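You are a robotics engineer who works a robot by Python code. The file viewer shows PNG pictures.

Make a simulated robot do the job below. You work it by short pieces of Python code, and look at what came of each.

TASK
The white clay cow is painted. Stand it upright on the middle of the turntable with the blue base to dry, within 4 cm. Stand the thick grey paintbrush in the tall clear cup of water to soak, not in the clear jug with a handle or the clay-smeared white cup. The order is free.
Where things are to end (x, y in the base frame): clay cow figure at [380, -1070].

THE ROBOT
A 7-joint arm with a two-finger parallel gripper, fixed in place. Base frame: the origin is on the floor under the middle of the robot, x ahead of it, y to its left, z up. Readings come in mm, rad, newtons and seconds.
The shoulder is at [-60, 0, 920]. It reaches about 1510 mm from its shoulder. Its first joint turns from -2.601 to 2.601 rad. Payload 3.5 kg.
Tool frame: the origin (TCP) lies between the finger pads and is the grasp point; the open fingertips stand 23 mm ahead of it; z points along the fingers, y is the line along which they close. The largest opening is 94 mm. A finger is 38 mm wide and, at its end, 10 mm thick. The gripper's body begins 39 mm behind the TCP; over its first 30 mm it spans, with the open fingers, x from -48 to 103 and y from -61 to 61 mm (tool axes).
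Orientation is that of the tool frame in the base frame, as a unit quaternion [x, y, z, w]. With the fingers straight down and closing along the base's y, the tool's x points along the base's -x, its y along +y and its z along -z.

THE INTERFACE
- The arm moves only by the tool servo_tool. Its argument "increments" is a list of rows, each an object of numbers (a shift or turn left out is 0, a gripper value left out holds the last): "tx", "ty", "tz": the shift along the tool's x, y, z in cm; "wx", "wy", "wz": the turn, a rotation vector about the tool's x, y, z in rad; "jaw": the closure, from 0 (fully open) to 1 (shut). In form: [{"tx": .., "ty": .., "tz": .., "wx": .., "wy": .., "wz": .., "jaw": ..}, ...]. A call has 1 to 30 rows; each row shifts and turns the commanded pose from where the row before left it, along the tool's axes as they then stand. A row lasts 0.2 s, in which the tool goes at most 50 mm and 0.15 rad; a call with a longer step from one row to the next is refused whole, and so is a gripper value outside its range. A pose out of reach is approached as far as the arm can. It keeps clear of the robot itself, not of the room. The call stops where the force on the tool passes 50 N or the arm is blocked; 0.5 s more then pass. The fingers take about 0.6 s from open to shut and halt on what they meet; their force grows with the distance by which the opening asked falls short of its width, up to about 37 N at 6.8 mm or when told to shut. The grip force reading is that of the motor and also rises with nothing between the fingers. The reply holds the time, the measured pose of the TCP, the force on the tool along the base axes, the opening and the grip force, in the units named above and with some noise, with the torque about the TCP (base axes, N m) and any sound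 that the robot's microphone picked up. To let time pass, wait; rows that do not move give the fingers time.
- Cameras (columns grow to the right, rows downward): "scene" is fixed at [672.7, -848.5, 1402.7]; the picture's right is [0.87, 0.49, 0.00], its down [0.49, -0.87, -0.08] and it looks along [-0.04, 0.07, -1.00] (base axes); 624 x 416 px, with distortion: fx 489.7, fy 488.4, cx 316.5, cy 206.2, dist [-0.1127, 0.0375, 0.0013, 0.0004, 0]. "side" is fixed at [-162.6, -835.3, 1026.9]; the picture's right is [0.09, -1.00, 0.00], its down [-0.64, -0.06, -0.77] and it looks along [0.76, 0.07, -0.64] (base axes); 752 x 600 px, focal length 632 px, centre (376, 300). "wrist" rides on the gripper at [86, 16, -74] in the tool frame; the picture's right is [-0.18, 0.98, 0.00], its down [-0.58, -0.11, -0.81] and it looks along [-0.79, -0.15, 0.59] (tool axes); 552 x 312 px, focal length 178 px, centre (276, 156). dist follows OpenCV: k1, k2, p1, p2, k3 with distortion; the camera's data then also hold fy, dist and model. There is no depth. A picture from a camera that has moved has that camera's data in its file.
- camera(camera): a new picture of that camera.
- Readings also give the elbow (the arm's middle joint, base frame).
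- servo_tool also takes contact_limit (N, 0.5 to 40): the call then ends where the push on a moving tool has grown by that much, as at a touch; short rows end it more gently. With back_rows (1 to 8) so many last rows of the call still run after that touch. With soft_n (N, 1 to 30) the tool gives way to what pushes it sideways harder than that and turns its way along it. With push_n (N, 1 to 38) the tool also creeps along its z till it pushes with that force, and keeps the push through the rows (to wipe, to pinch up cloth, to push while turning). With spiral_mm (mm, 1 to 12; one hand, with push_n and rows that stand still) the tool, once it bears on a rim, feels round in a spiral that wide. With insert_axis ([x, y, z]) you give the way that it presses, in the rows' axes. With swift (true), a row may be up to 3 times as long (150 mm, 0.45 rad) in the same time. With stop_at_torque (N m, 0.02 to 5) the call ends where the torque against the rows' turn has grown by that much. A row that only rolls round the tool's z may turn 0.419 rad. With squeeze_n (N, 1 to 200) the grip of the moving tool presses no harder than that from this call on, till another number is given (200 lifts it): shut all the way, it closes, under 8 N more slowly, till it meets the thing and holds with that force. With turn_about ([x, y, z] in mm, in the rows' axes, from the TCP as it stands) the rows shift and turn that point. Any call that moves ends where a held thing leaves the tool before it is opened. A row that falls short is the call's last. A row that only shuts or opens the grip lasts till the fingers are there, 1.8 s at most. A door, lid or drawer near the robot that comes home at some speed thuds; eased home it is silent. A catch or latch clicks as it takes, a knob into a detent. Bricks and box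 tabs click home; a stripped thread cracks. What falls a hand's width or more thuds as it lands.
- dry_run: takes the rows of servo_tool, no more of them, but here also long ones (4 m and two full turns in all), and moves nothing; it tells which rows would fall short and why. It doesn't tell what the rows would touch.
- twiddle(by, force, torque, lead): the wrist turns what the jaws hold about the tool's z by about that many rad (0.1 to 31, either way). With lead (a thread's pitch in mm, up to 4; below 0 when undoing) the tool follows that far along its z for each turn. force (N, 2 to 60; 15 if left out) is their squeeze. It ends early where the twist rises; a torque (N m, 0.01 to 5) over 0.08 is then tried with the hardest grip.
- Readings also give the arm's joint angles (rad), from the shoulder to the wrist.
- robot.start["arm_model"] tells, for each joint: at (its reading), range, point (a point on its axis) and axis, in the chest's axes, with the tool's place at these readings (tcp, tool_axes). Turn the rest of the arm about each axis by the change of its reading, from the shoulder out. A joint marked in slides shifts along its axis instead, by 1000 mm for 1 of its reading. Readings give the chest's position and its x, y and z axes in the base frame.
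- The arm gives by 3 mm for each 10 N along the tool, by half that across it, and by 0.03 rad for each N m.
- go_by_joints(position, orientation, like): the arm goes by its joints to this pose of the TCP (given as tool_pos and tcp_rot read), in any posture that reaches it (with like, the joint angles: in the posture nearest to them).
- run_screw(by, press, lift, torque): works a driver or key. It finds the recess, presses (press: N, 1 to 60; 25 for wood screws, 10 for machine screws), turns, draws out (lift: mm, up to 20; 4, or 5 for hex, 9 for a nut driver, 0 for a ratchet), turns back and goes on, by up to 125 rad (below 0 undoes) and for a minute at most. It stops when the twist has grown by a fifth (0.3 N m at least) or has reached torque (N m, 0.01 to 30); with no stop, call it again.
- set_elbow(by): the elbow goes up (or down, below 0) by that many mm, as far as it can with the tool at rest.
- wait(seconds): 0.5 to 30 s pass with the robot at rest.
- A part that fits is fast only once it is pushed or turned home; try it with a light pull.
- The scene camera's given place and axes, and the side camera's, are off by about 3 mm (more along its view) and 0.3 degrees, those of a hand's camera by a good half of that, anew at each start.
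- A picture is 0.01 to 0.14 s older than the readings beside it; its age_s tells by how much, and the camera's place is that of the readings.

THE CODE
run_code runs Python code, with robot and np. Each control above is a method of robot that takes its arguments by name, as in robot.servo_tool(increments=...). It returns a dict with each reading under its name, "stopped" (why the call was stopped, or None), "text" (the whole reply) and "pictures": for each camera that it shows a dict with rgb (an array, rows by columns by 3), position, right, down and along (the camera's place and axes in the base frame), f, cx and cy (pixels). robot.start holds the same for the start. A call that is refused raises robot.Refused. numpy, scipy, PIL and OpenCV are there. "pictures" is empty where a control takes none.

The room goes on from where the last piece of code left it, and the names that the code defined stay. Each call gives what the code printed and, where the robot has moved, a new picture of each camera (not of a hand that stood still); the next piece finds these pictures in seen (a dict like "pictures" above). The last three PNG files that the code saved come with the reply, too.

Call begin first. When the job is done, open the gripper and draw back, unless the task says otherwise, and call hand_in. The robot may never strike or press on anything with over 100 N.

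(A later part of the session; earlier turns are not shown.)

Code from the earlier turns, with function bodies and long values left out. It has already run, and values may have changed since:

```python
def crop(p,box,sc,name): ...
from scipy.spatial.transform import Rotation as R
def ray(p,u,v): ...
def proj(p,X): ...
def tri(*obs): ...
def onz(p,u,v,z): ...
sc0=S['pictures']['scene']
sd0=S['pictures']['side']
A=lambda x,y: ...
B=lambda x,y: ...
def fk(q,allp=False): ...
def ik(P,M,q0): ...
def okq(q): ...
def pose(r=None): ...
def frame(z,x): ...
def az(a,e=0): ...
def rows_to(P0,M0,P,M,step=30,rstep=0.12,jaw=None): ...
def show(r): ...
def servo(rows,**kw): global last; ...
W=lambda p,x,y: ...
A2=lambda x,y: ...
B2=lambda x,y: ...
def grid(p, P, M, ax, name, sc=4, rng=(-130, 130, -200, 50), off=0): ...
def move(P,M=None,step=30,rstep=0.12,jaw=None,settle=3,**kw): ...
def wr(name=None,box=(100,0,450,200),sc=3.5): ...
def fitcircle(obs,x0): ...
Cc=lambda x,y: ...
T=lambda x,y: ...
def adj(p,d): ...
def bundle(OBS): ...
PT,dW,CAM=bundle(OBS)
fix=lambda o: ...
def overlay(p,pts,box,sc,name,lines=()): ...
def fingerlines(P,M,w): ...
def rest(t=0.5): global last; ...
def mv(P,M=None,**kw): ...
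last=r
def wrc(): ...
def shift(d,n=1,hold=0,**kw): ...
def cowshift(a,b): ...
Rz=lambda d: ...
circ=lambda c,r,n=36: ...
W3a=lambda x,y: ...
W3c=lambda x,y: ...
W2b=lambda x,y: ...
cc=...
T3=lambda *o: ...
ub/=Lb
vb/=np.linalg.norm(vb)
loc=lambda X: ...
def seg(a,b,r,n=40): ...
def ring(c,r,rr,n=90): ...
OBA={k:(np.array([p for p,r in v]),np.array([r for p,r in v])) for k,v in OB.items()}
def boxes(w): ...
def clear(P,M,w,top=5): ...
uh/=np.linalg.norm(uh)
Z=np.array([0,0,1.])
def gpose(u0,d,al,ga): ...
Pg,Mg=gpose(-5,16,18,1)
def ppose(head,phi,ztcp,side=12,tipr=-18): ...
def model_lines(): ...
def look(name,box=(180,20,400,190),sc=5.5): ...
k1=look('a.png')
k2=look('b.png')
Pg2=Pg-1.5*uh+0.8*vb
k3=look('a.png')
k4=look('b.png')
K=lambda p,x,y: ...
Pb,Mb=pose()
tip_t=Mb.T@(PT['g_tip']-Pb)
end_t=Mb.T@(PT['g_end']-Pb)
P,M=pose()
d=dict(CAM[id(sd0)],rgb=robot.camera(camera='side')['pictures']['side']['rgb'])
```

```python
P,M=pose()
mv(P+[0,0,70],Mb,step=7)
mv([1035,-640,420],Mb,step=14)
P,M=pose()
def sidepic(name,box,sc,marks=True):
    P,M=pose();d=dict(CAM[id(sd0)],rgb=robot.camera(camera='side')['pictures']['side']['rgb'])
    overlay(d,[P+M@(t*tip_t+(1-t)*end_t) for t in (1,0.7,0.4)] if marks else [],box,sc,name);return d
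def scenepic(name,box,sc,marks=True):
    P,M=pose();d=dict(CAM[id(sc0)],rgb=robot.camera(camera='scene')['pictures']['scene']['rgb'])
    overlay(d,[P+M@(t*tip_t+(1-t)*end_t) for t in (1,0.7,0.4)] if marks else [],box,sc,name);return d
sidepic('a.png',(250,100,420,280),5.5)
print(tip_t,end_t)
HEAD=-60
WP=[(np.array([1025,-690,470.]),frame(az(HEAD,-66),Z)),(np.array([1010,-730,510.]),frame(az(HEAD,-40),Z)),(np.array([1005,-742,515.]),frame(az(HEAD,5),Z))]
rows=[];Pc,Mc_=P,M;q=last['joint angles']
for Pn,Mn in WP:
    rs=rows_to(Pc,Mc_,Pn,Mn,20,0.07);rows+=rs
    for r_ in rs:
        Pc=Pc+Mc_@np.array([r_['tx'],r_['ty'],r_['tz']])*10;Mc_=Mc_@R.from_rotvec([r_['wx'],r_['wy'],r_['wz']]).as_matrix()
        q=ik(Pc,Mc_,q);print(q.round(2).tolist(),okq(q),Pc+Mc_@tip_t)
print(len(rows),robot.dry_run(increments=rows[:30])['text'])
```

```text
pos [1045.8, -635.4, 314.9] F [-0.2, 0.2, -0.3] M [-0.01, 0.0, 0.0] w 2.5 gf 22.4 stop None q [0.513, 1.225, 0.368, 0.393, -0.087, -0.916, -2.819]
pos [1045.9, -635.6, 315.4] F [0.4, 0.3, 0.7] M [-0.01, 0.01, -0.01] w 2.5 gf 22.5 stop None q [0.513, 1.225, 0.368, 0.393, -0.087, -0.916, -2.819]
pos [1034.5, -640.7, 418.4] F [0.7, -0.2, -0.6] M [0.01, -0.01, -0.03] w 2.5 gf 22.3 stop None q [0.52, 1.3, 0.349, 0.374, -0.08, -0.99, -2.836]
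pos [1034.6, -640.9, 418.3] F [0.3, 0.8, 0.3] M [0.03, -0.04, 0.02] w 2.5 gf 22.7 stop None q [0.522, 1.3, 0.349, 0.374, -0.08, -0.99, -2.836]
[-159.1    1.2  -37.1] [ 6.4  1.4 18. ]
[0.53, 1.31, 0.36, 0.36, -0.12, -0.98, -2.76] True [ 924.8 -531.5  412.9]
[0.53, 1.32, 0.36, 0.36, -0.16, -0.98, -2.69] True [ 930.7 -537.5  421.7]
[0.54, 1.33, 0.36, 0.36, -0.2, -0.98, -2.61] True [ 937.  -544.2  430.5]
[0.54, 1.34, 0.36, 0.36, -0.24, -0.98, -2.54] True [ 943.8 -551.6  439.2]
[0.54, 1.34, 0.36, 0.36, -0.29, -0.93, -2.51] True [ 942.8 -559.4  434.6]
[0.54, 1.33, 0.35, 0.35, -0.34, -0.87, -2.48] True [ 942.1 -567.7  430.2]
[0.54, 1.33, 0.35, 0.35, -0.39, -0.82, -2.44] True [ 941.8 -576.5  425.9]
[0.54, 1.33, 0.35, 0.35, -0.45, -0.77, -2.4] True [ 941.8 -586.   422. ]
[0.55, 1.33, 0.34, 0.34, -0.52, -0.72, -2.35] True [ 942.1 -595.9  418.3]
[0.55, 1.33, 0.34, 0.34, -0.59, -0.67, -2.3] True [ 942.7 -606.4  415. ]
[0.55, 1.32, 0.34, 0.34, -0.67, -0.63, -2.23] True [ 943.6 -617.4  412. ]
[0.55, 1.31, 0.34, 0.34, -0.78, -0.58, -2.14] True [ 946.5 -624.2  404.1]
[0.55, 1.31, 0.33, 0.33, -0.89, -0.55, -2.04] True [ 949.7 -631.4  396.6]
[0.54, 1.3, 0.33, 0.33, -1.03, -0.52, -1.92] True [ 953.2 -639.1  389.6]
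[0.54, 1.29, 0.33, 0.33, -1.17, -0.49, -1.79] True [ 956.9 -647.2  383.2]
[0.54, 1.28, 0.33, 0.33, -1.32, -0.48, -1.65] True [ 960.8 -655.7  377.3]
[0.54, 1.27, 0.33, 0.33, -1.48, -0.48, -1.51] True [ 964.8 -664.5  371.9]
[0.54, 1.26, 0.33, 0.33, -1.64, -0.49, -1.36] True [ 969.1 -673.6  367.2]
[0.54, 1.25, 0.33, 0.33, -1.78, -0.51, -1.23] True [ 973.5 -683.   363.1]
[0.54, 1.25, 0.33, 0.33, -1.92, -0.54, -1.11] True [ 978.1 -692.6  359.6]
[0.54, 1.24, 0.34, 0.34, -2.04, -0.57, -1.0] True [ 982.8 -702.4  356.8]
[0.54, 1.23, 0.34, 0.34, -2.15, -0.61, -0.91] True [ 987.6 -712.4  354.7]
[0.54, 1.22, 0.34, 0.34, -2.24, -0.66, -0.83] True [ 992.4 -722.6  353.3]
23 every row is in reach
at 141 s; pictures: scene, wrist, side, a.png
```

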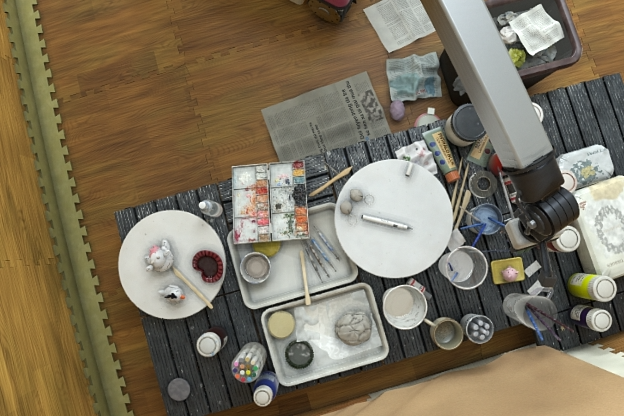

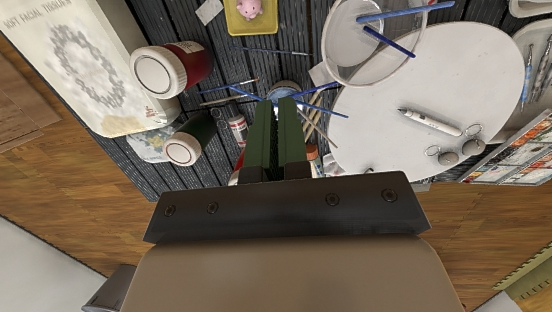

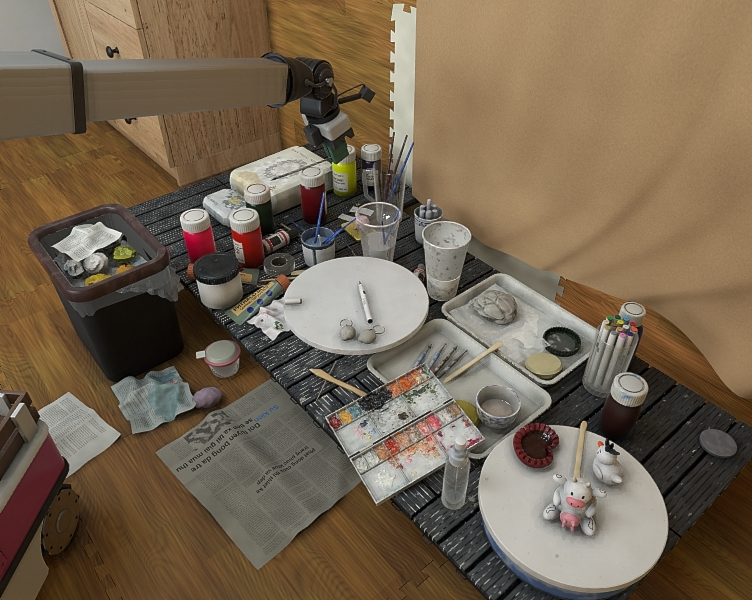

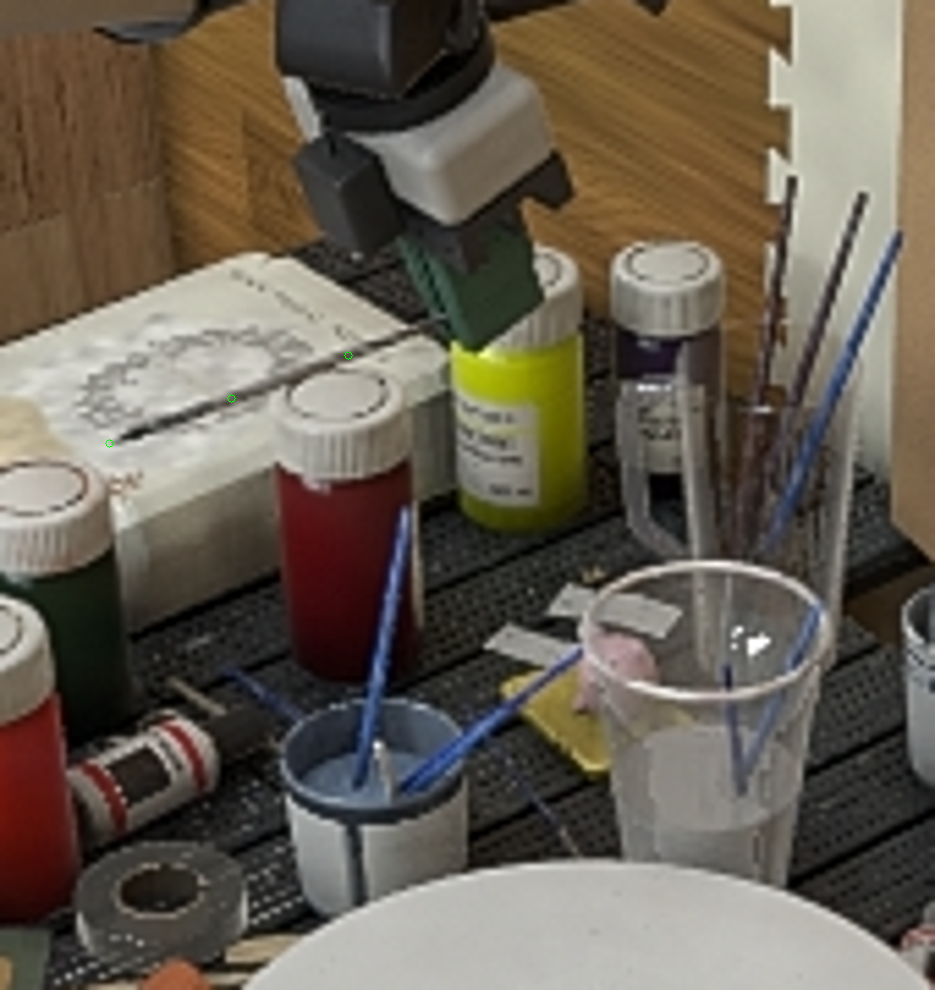

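```python
def ppose(head,phi,ztcp,side=10,tipr=-20):
    f=az(head);M=frame(az(head,-phi),Z)
    P=np.array([cc[0],cc[1],0])+side*az(head+90)+tipr*f-M@tip_t;P[2]=ztcp
    return P,M,P+M@tip_t,P+M@end_t
Pp,Mpl,tip,end=ppose(-60,9,337)
t=(290-tip[2])/(end[2]-tip[2]);print(Pp,tip,end,np.linalg.norm((tip+t*(end-tip)-cc[:3])[:2]),clear(Pp,Mpl,14))
for k in ('c1','c2'):
    X,r_=OBA[k];print(k,min(np.linalg.norm(X-(tip+s*(end-tip)),axis=1).min() for s in np.linspace(0,1,50)))
move(*WP[0],step=18,rstep=0.07,settle=0)
move(*WP[1],step=18,rstep=0.07,settle=0)
mv(Pp+[0,0,165],Mpl,step=18,rstep=0.06)
mv(Pp+[0,0,135],Mpl,step=8)
da=sidepic('a.png',(290,100,440,280),5.5)
db=scenepic('b.png',(420,190,550,320),7)
p=wrc();P,M=pose();overlay(p,[x for x,_ in ring(cc[:3],cc[3],0,24)]+[P+M@tip_t,PT['c1'],PT['c2']],(130,20,430,220),4,'c.png')
```

```text
[1024.7 -764.2  337. ] [ 992.9 -711.5  185.7] [1032.9 -781.1  340.5] 35.522296506007244 [(6.4, 'clear', 'box'), (15.1, 'b2', 'box'), (15.4, 'c1', 'body'), (19.6, 'c1', 'box'), (20.0, 'tan', 'wrist')]
c1 23.742099676120496
c2 20.914819018716535
pos [1023.8, -689.6, 470.7] F [0.2, -0.7, -0.1] M [-0.01, -0.06, -0.01] w 2.5 gf 22.7 stop None q [0.541, 1.337, 0.347, 0.37, -0.239, -0.979, -2.536]
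pos [1009.0, -731.9, 511.6] F [-0.9, 0.3, 0.3] M [0.04, 0.03, 0.02] w 2.5 gf 22.4 stop None q [0.552, 1.325, 0.326, 0.349, -0.672, -0.623, -2.236]
pos [1025.4, -762.6, 503.3] F [-0.8, 0.5, 0.1] M [-0.03, -0.01, -0.02] w 2.5 gf 22.8 stop None q [0.552, 1.251, 0.337, 0.36, -1.826, -0.508, -1.201]
pos [1025.3, -762.5, 503.2] F [0.0, 0.3, 0.5] M [-0.02, -0.04, -0.01] w 2.5 gf 22.8 stop None q [0.552, 1.251, 0.337, 0.36, -1.824, -0.506, -1.203]
pos [1027.2, -763.7, 469.7] F [0.0, 0.4, 0.0] M [0.01, -0.01, 0.0] w 2.5 gf 22.3 stop None q [0.552, 1.225, 0.344, 0.367, -1.885, -0.515, -1.129]
pos [1027.1, -763.7, 469.7] F [0.1, -1.1, 0.5] M [-0.01, 0.01, -0.02] w 2.5 gf 22.4 stop None q [0.552, 1.225, 0.344, 0.367, -1.883, -0.515, -1.129]
at 148 s; pictures: scene, wrist, side, a.png, b.png, c.png
```

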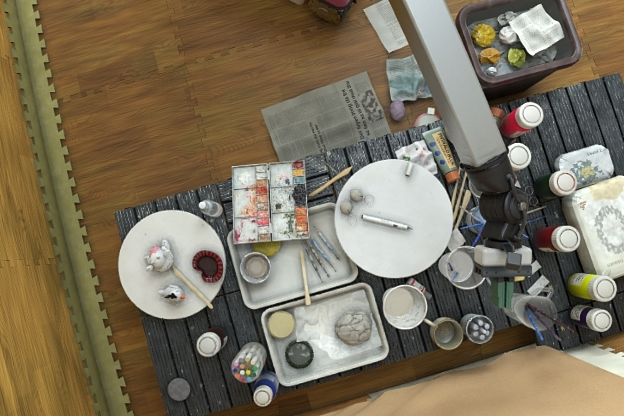

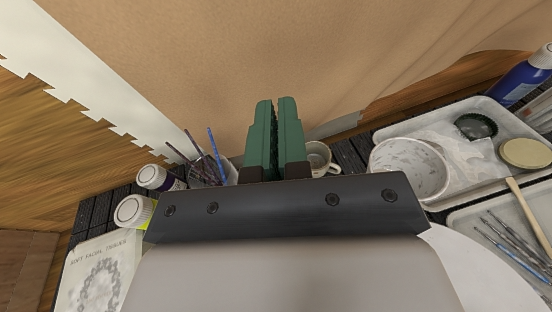

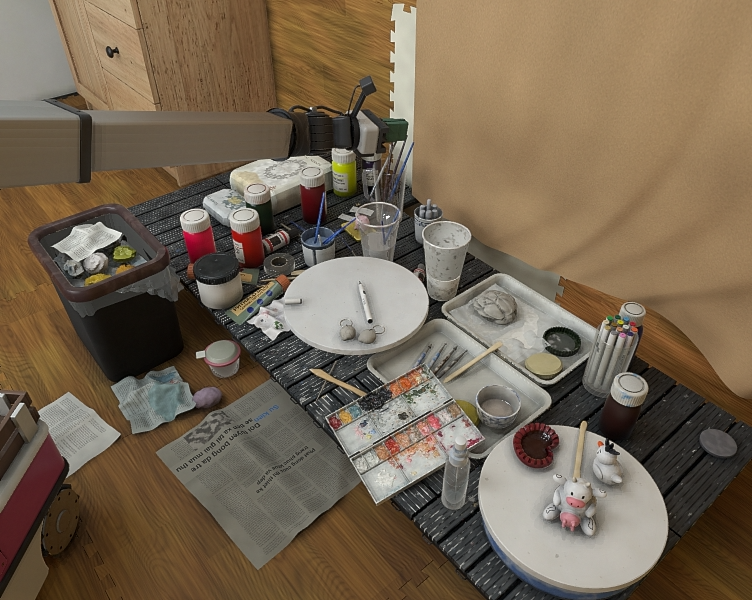

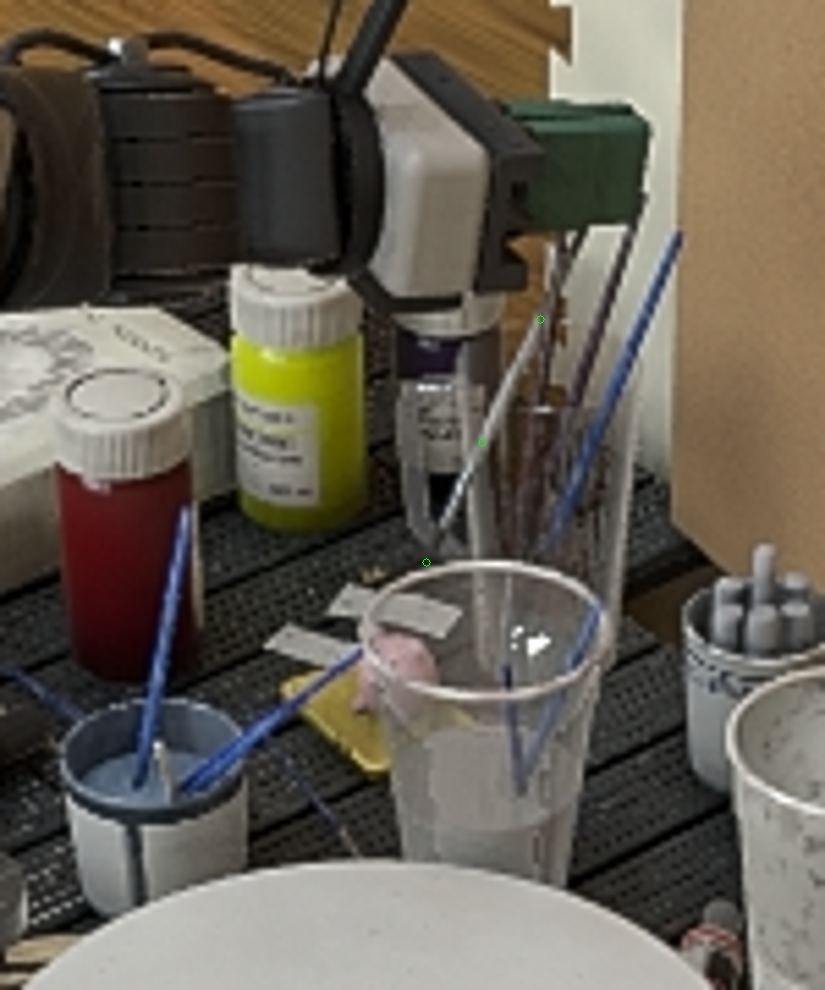

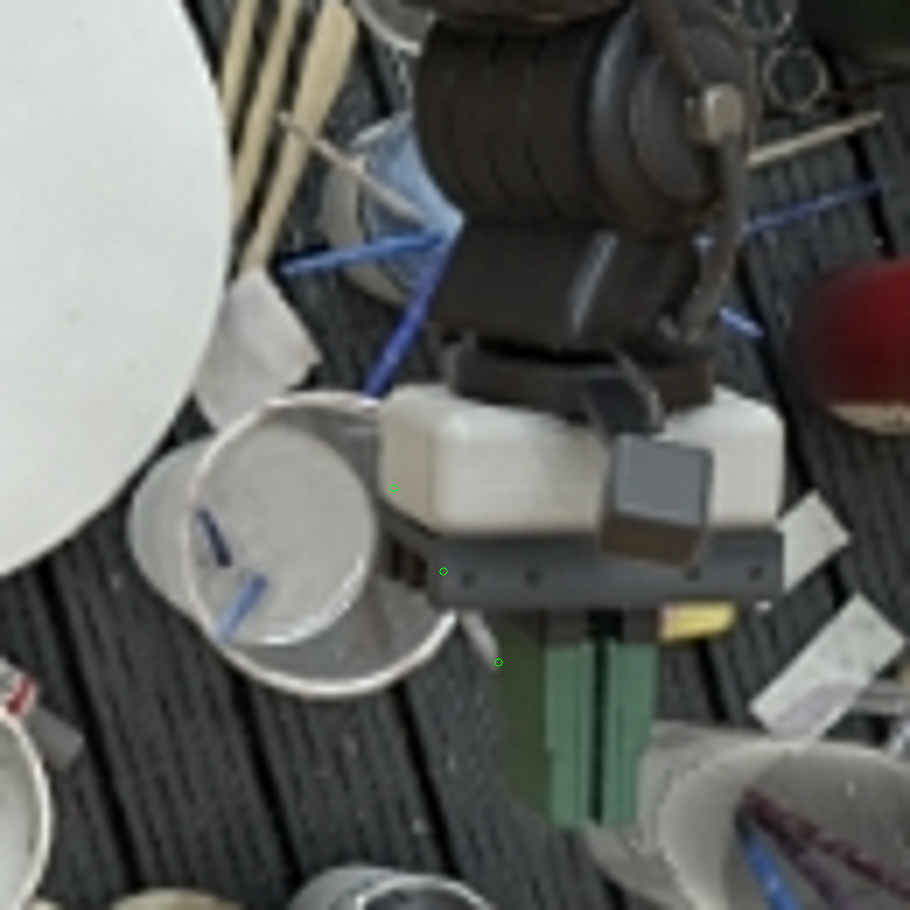

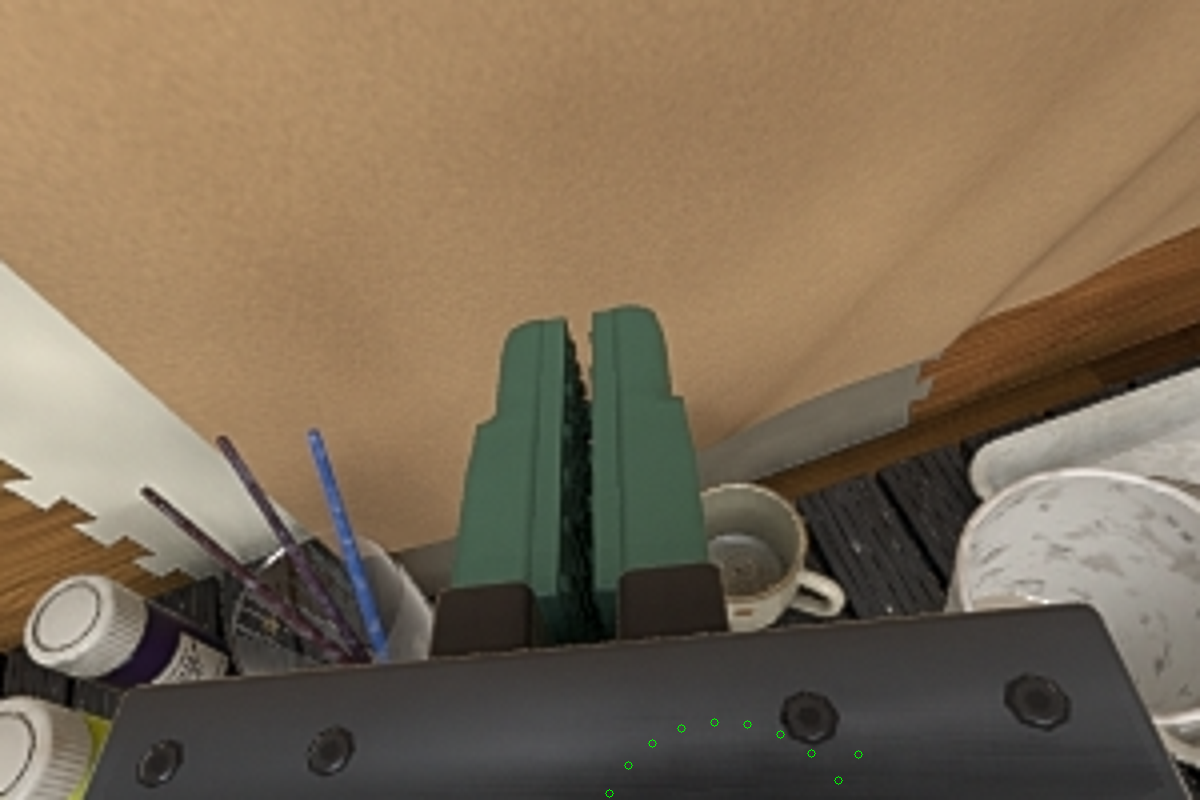

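```python
st=mv(Pp+[0,0,75],Mpl,step=8,contact_limit=3)
da=sidepic('a.png',(290,130,440,280),6.5)
if not st:
    st=mv(Pp+[0,0,22],Mpl,step=6,contact_limit=3)
    da=sidepic('b.png',(290,130,440,280),6.5)
    db=scenepic('c.png',(420,190,550,320),7)
P,M=pose();print(P+M@tip_t,clear(P,M,14))
```

```text
pos [1023.0, -764.0, 412.2] F [-0.1, -0.1, 0.2] M [-0.03, 0.03, -0.05] w 2.5 gf 22.9 stop None q [0.553, 1.183, 0.353, 0.375, -1.937, -0.524, -1.072]
pos [1023.0, -764.0, 412.6] F [-0.4, -0.8, -0.4] M [0.03, -0.01, -0.02] w 2.5 gf 22.8 stop None q [0.553, 1.183, 0.353, 0.375, -1.936, -0.524, -1.073]
pos [1027.1, -763.7, 358.3] F [0.1, -0.2, 0.6] M [-0.02, 0.01, 0.01] w 2.5 gf 22.7 stop None q [0.552, 1.145, 0.365, 0.386, -2.014, -0.545, -0.979]
pos [1027.0, -763.7, 358.6] F [-0.4, 0.3, -0.2] M [0.04, -0.01, -0.01] w 2.5 gf 22.4 stop None q [0.552, 1.145, 0.365, 0.386, -2.012, -0.545, -0.979]
[ 996.1 -710.8  207.1] [(26.3, 'clear', 'box'), (30.3, 'c1', 'box'), (32.3, 'c2', 'body'), (36.0, 'c1', 'body'), (36.4, 'b2', 'box')]
at 155 s; pictures: scene, wrist, side, a.png, b.png, c.png
```

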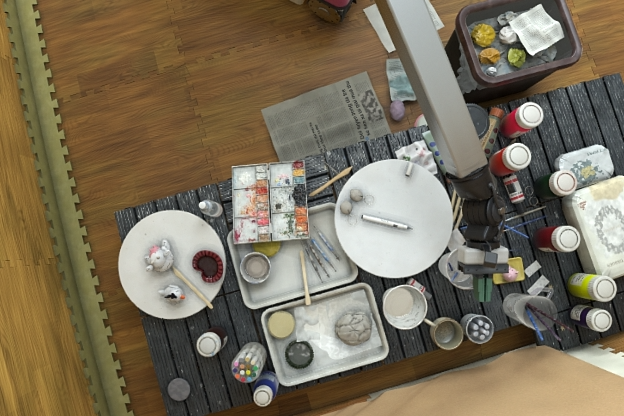

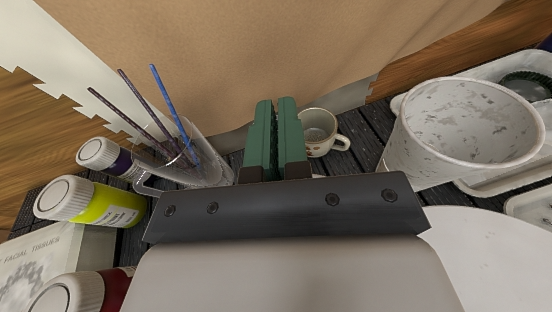

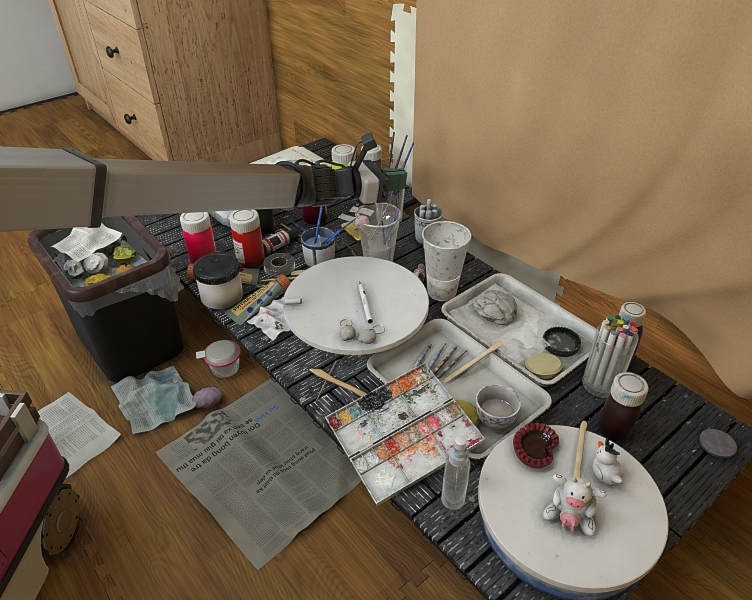

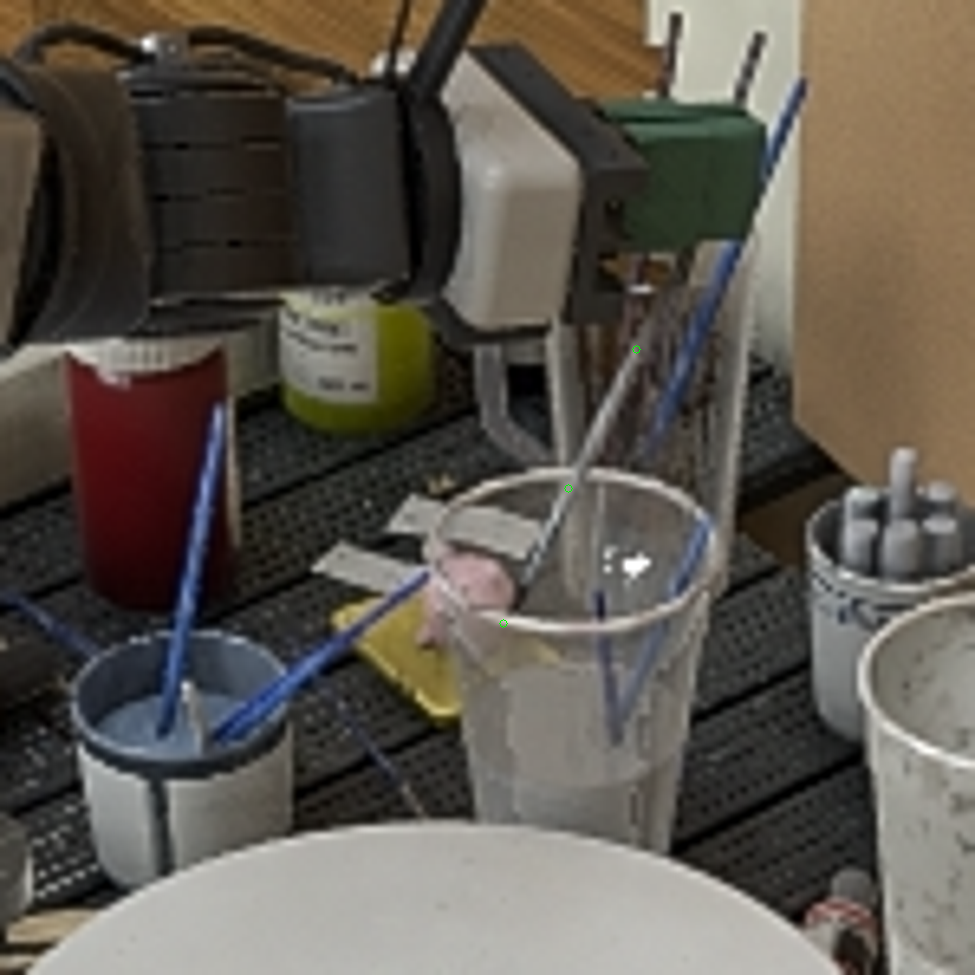

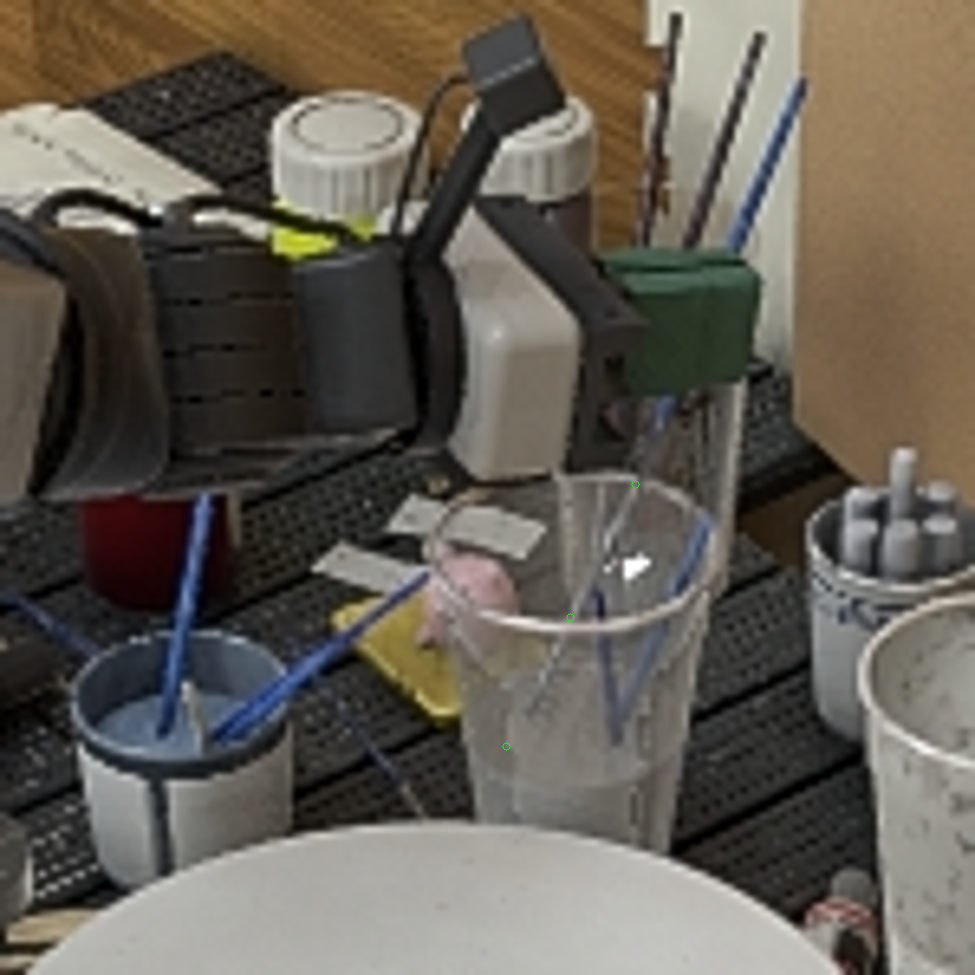

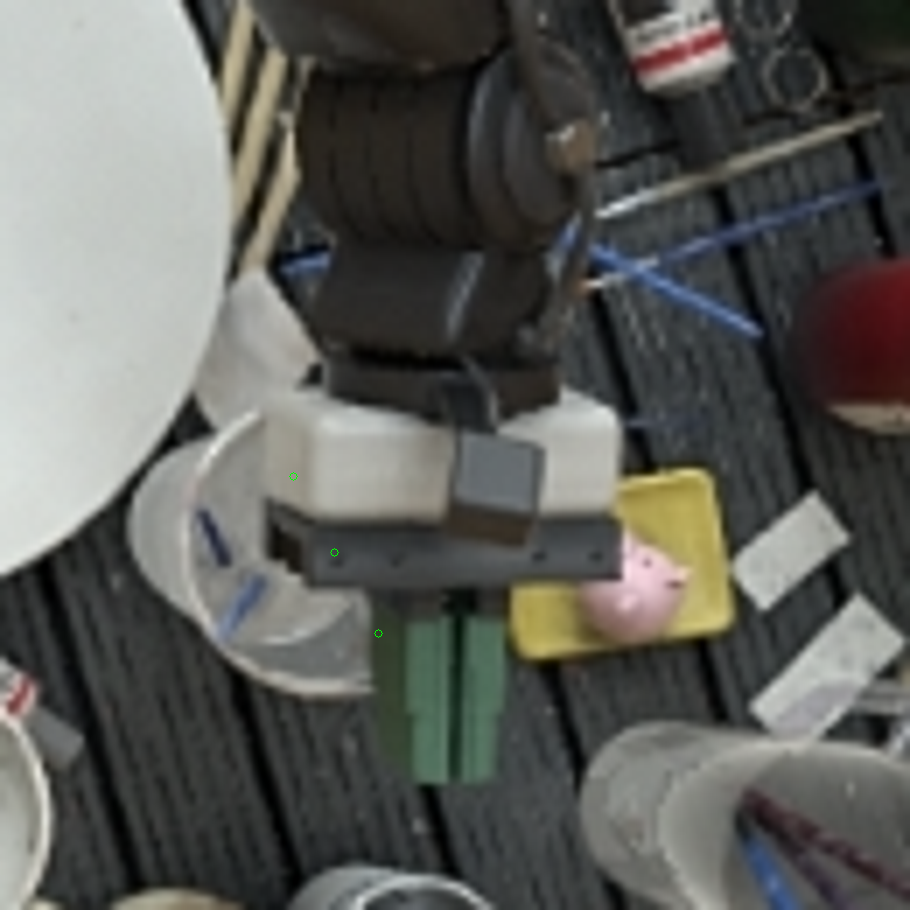

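```python
st=mv(Pp+[0,0,-1],Mpl,step=3,contact_limit=2.5)
P,M=pose();tip=P+M@tip_t;end=P+M@end_t;t=(290-tip[2])/(end[2]-tip[2]);print(tip,np.linalg.norm((tip-cc[:3])[:2]),np.linalg.norm((tip+t*(end-tip)-cc[:3])[:2]),clear(P,M,14))
da=sidepic('b.png',(290,140,440,280),6.5)
db=scenepic('c.png',(420,190,550,320),7)
```

```text
pos [1023.6, -766.2, 335.9] F [0.2, -0.7, -0.8] M [0.01, -0.02, 0.02] w 2.5 gf 22.0 stop None q [0.555, 1.127, 0.368, 0.391, -2.039, -0.55, -0.958]
pos [1023.6, -766.2, 336.0] F [0.0, 0.5, -0.2] M [0.06, -0.02, 0.0] w 2.5 gf 22.9 stop None q [0.555, 1.127, 0.368, 0.391, -2.037, -0.55, -0.958]
[ 991.6 -713.8  184.6] 20.161040738765617 36.71429614751436 [(6.1, 'clear', 'box'), (13.8, 'c1', 'body'), (14.2, 'b2', 'box'), (17.2, 'c1', 'box'), (18.5, 'tan', 'wrist')]
at 157 s; pictures: scene, wrist, side, b.png, c.png
```

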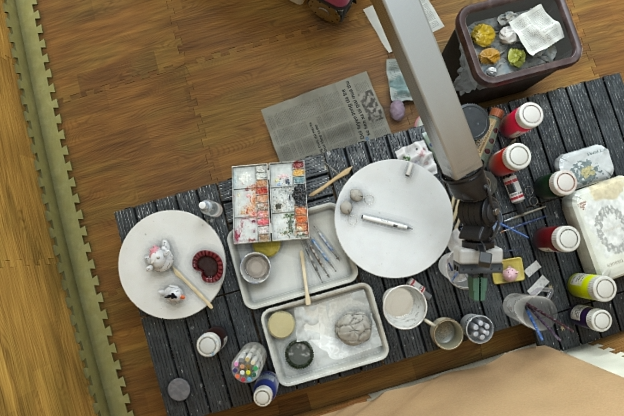

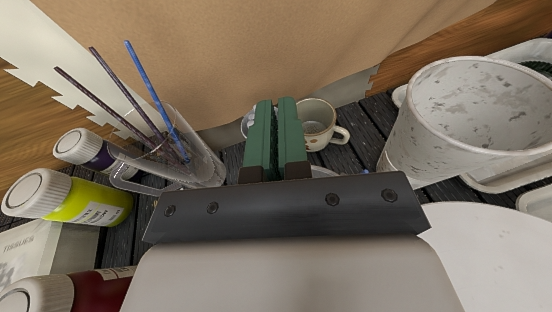

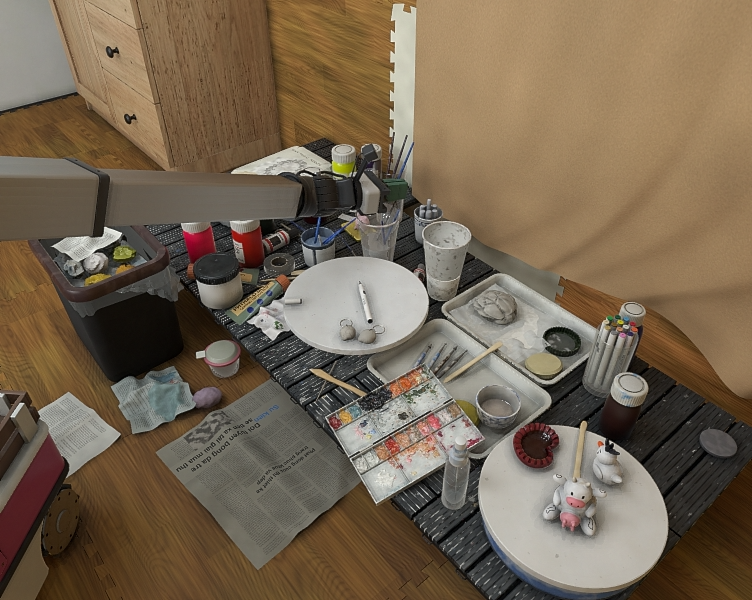

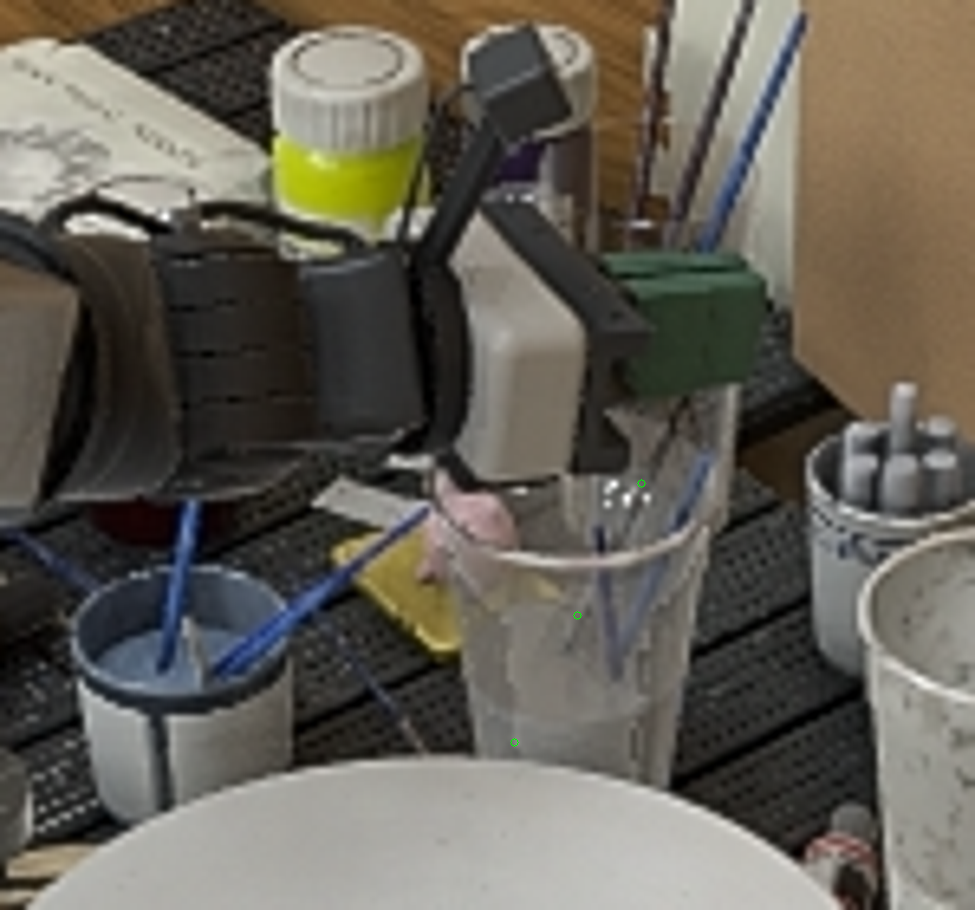

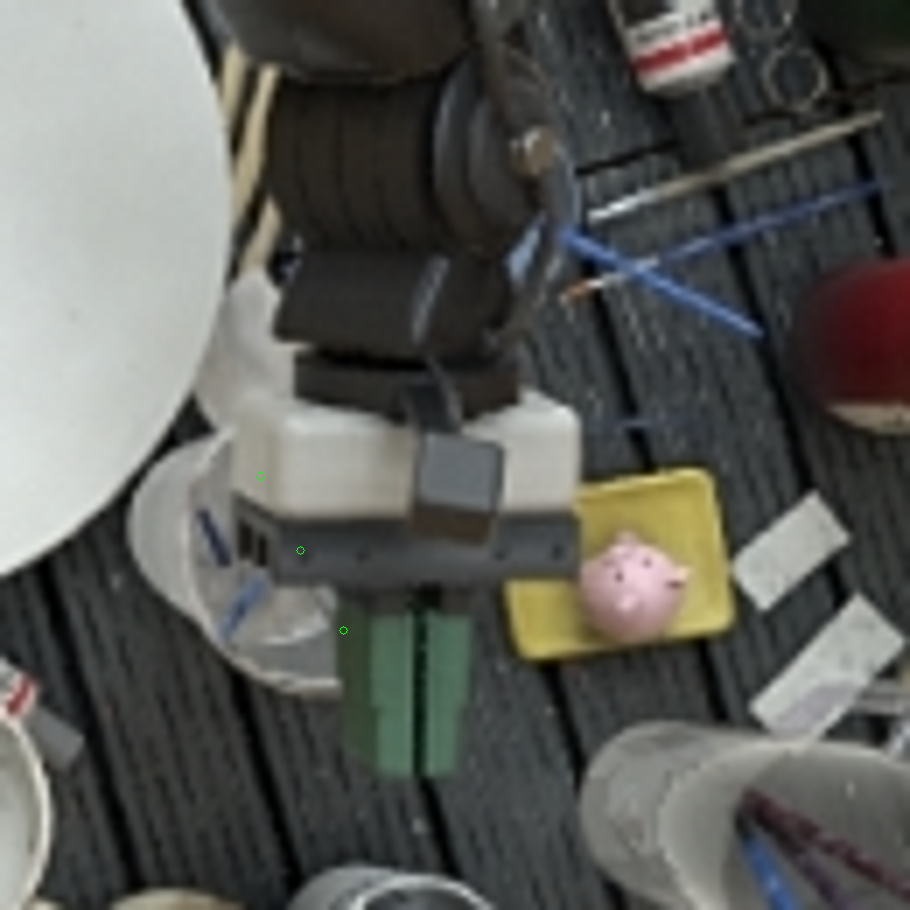

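```python
r=servo([dict(jaw=0.97),dict(jaw=0.95),dict(jaw=0.93),dict(jaw=0.9),dict(jaw=0.86),dict(jaw=0.8),dict(tx=0.),dict(tx=0.)]);print(r['text'])
rest(1.5)
da=sidepic('a.png',(290,140,440,280),6.5,False)
p=wrc();overlay(p,[],(180,60,400,200),5,'b.png')
```

```text
pos [1024.2, -765.5, 335.5] F [-0.1, -0.3, -0.3] M [0.04, 0.0, -0.01] w 18.7 gf 0.1 stop None q [0.555, 1.129, 0.368, 0.391, -2.03, -0.546, -0.962]
clock: 159.7
tool_pos: [1024.2, -765.5, 335.5]
tcp_rot: [0.659, -0.38, 0.562, 0.323]
contact_force: [-0.1, -0.3, -0.3]
mean force: [0.06, -0.18, -0.04]
moment: [0.04, 0.0, -0.01]
grip_width: 18.7
grip_force: 0.1
joint angles: [0.555, 1.129, 0.368, 0.391, -2.03, -0.546, -0.962]
elbow: [863.3, -572.5, 403.9]
joints allow a turn about the tool's z of: [3.84, -1.92]
chest position: [-61.0, -1.1, 919.6]
chest axes: [[1.0, 0.0, 0.0001], [0.0, 1.0, 0.0009], [-0.0001, -0.0009, 1.0]]
pos [1024.2, -765.5, 335.5] F [0.5, 0.1, -0.7] M [-0.01, 0.0, 0.02] w 18.7 gf 0.1 stop None q [0.555, 1.129, 0.368, 0.391, -2.03, -0.546, -0.962]
at 161 s; pictures: scene, wrist, side, a.png, b.png
```

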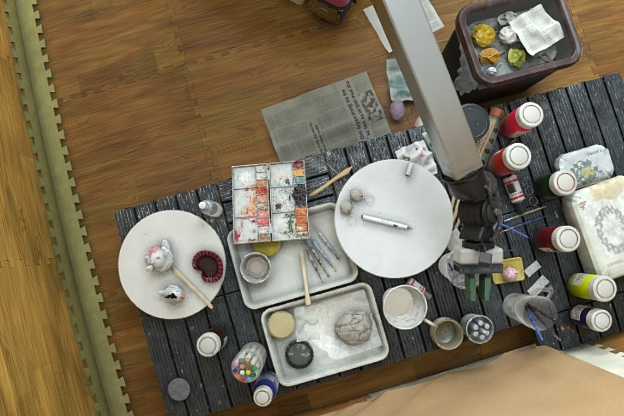

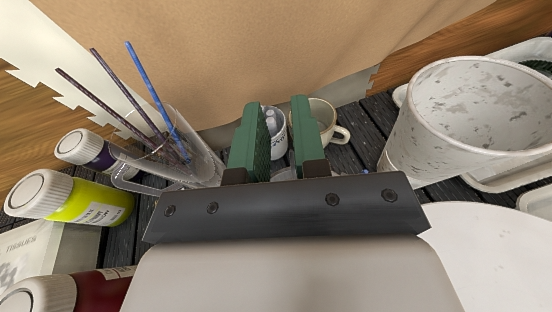

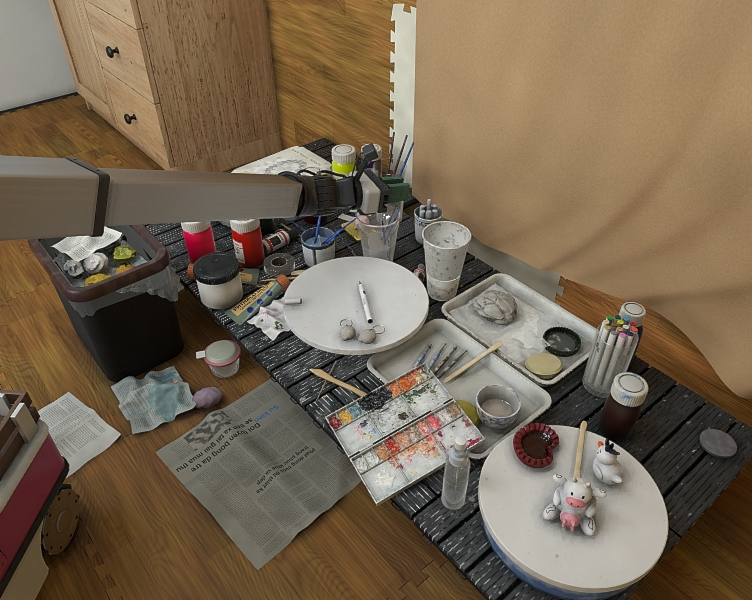

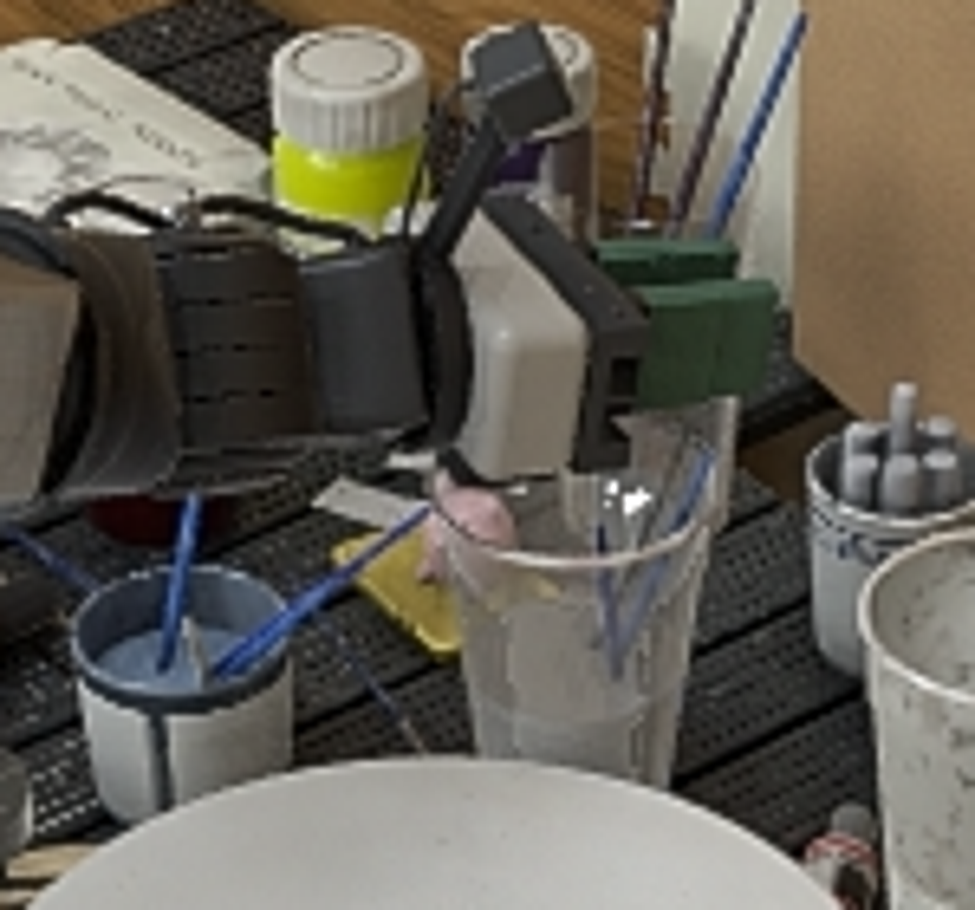

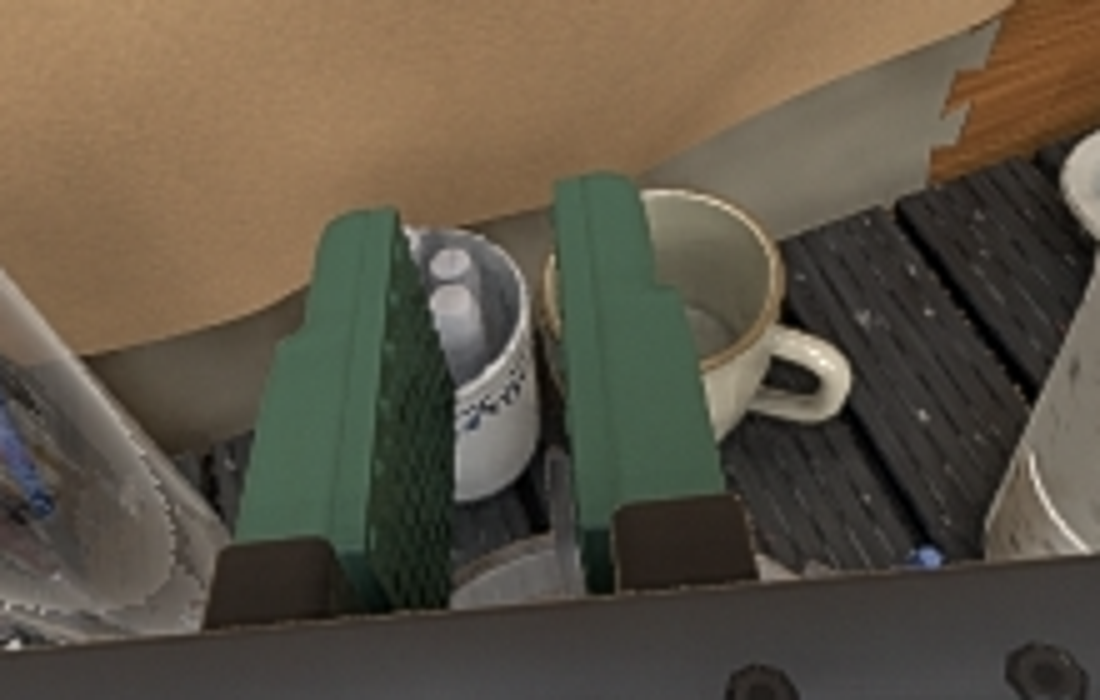

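```python
P,M=pose()
mv(P+[0,0,50],M,step=7)
mv(P+[0,0,130],M,step=15,jaw=0.0)
mv([965,-690,450],frame(az(-60,-40),Z),step=18,rstep=0.07)
e1=wrc();overlay(e1,[],(150,40,430,200),4.3,'a.png')
mv([985,-720,420],frame(az(-60,-60),Z),step=18,rstep=0.07)
e2=wrc();overlay(e2,[],(150,40,430,200),4.3,'b.png')
```

```text
pos [1022.2, -765.7, 387.4] F [0.2, -0.1, 0.3] M [-0.02, -0.02, 0.0] w 18.7 gf 0.0 stop None q [0.555, 1.166, 0.358, 0.38, -1.974, -0.532, -1.026]
pos [1022.2, -765.8, 387.3] F [0.1, -0.5, -0.1] M [0.0, -0.01, 0.02] w 18.7 gf 0.0 stop None q [0.555, 1.166, 0.358, 0.38, -1.976, -0.532, -1.026]
pos [1027.0, -764.4, 465.7] F [-0.3, 0.7, -0.5] M [0.0, 0.01, 0.01] w 93.7 gf 0.1 stop None q [0.553, 1.222, 0.346, 0.367, -1.89, -0.517, -1.129]
pos [1026.9, -764.3, 465.6] F [-0.6, 0.2, 0.0] M [-0.01, -0.02, -0.02] w 93.7 gf 0.0 stop None q [0.553, 1.222, 0.346, 0.367, -1.892, -0.517, -1.127]
pos [962.7, -689.5, 449.0] F [0.0, 0.0, -0.9] M [0.01, 0.01, 0.02] w 93.7 gf 0.1 stop None q [0.541, 1.26, 0.307, 0.326, -0.737, -0.581, -2.15]
pos [962.8, -689.8, 449.0] F [-1.0, 0.8, -0.1] M [0.03, -0.01, 0.02] w 93.7 gf 0.1 stop None q [0.541, 1.26, 0.307, 0.326, -0.737, -0.581, -2.15]
pos [984.3, -721.8, 421.3] F [0.5, -0.4, 0.6] M [0.01, 0.0, -0.01] w 93.7 gf 0.0 stop None q [0.574, 1.286, 0.34, 0.361, -0.314, -0.834, -2.51]
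pos [984.2, -721.8, 421.3] F [0.1, -0.1, -0.4] M [0.0, -0.01, 0.01] w 93.7 gf 0.0 stop None q [0.574, 1.286, 0.34, 0.361, -0.314, -0.834, -2.51]
at 171 s; pictures: scene, wrist, side, a.png, b.png
```

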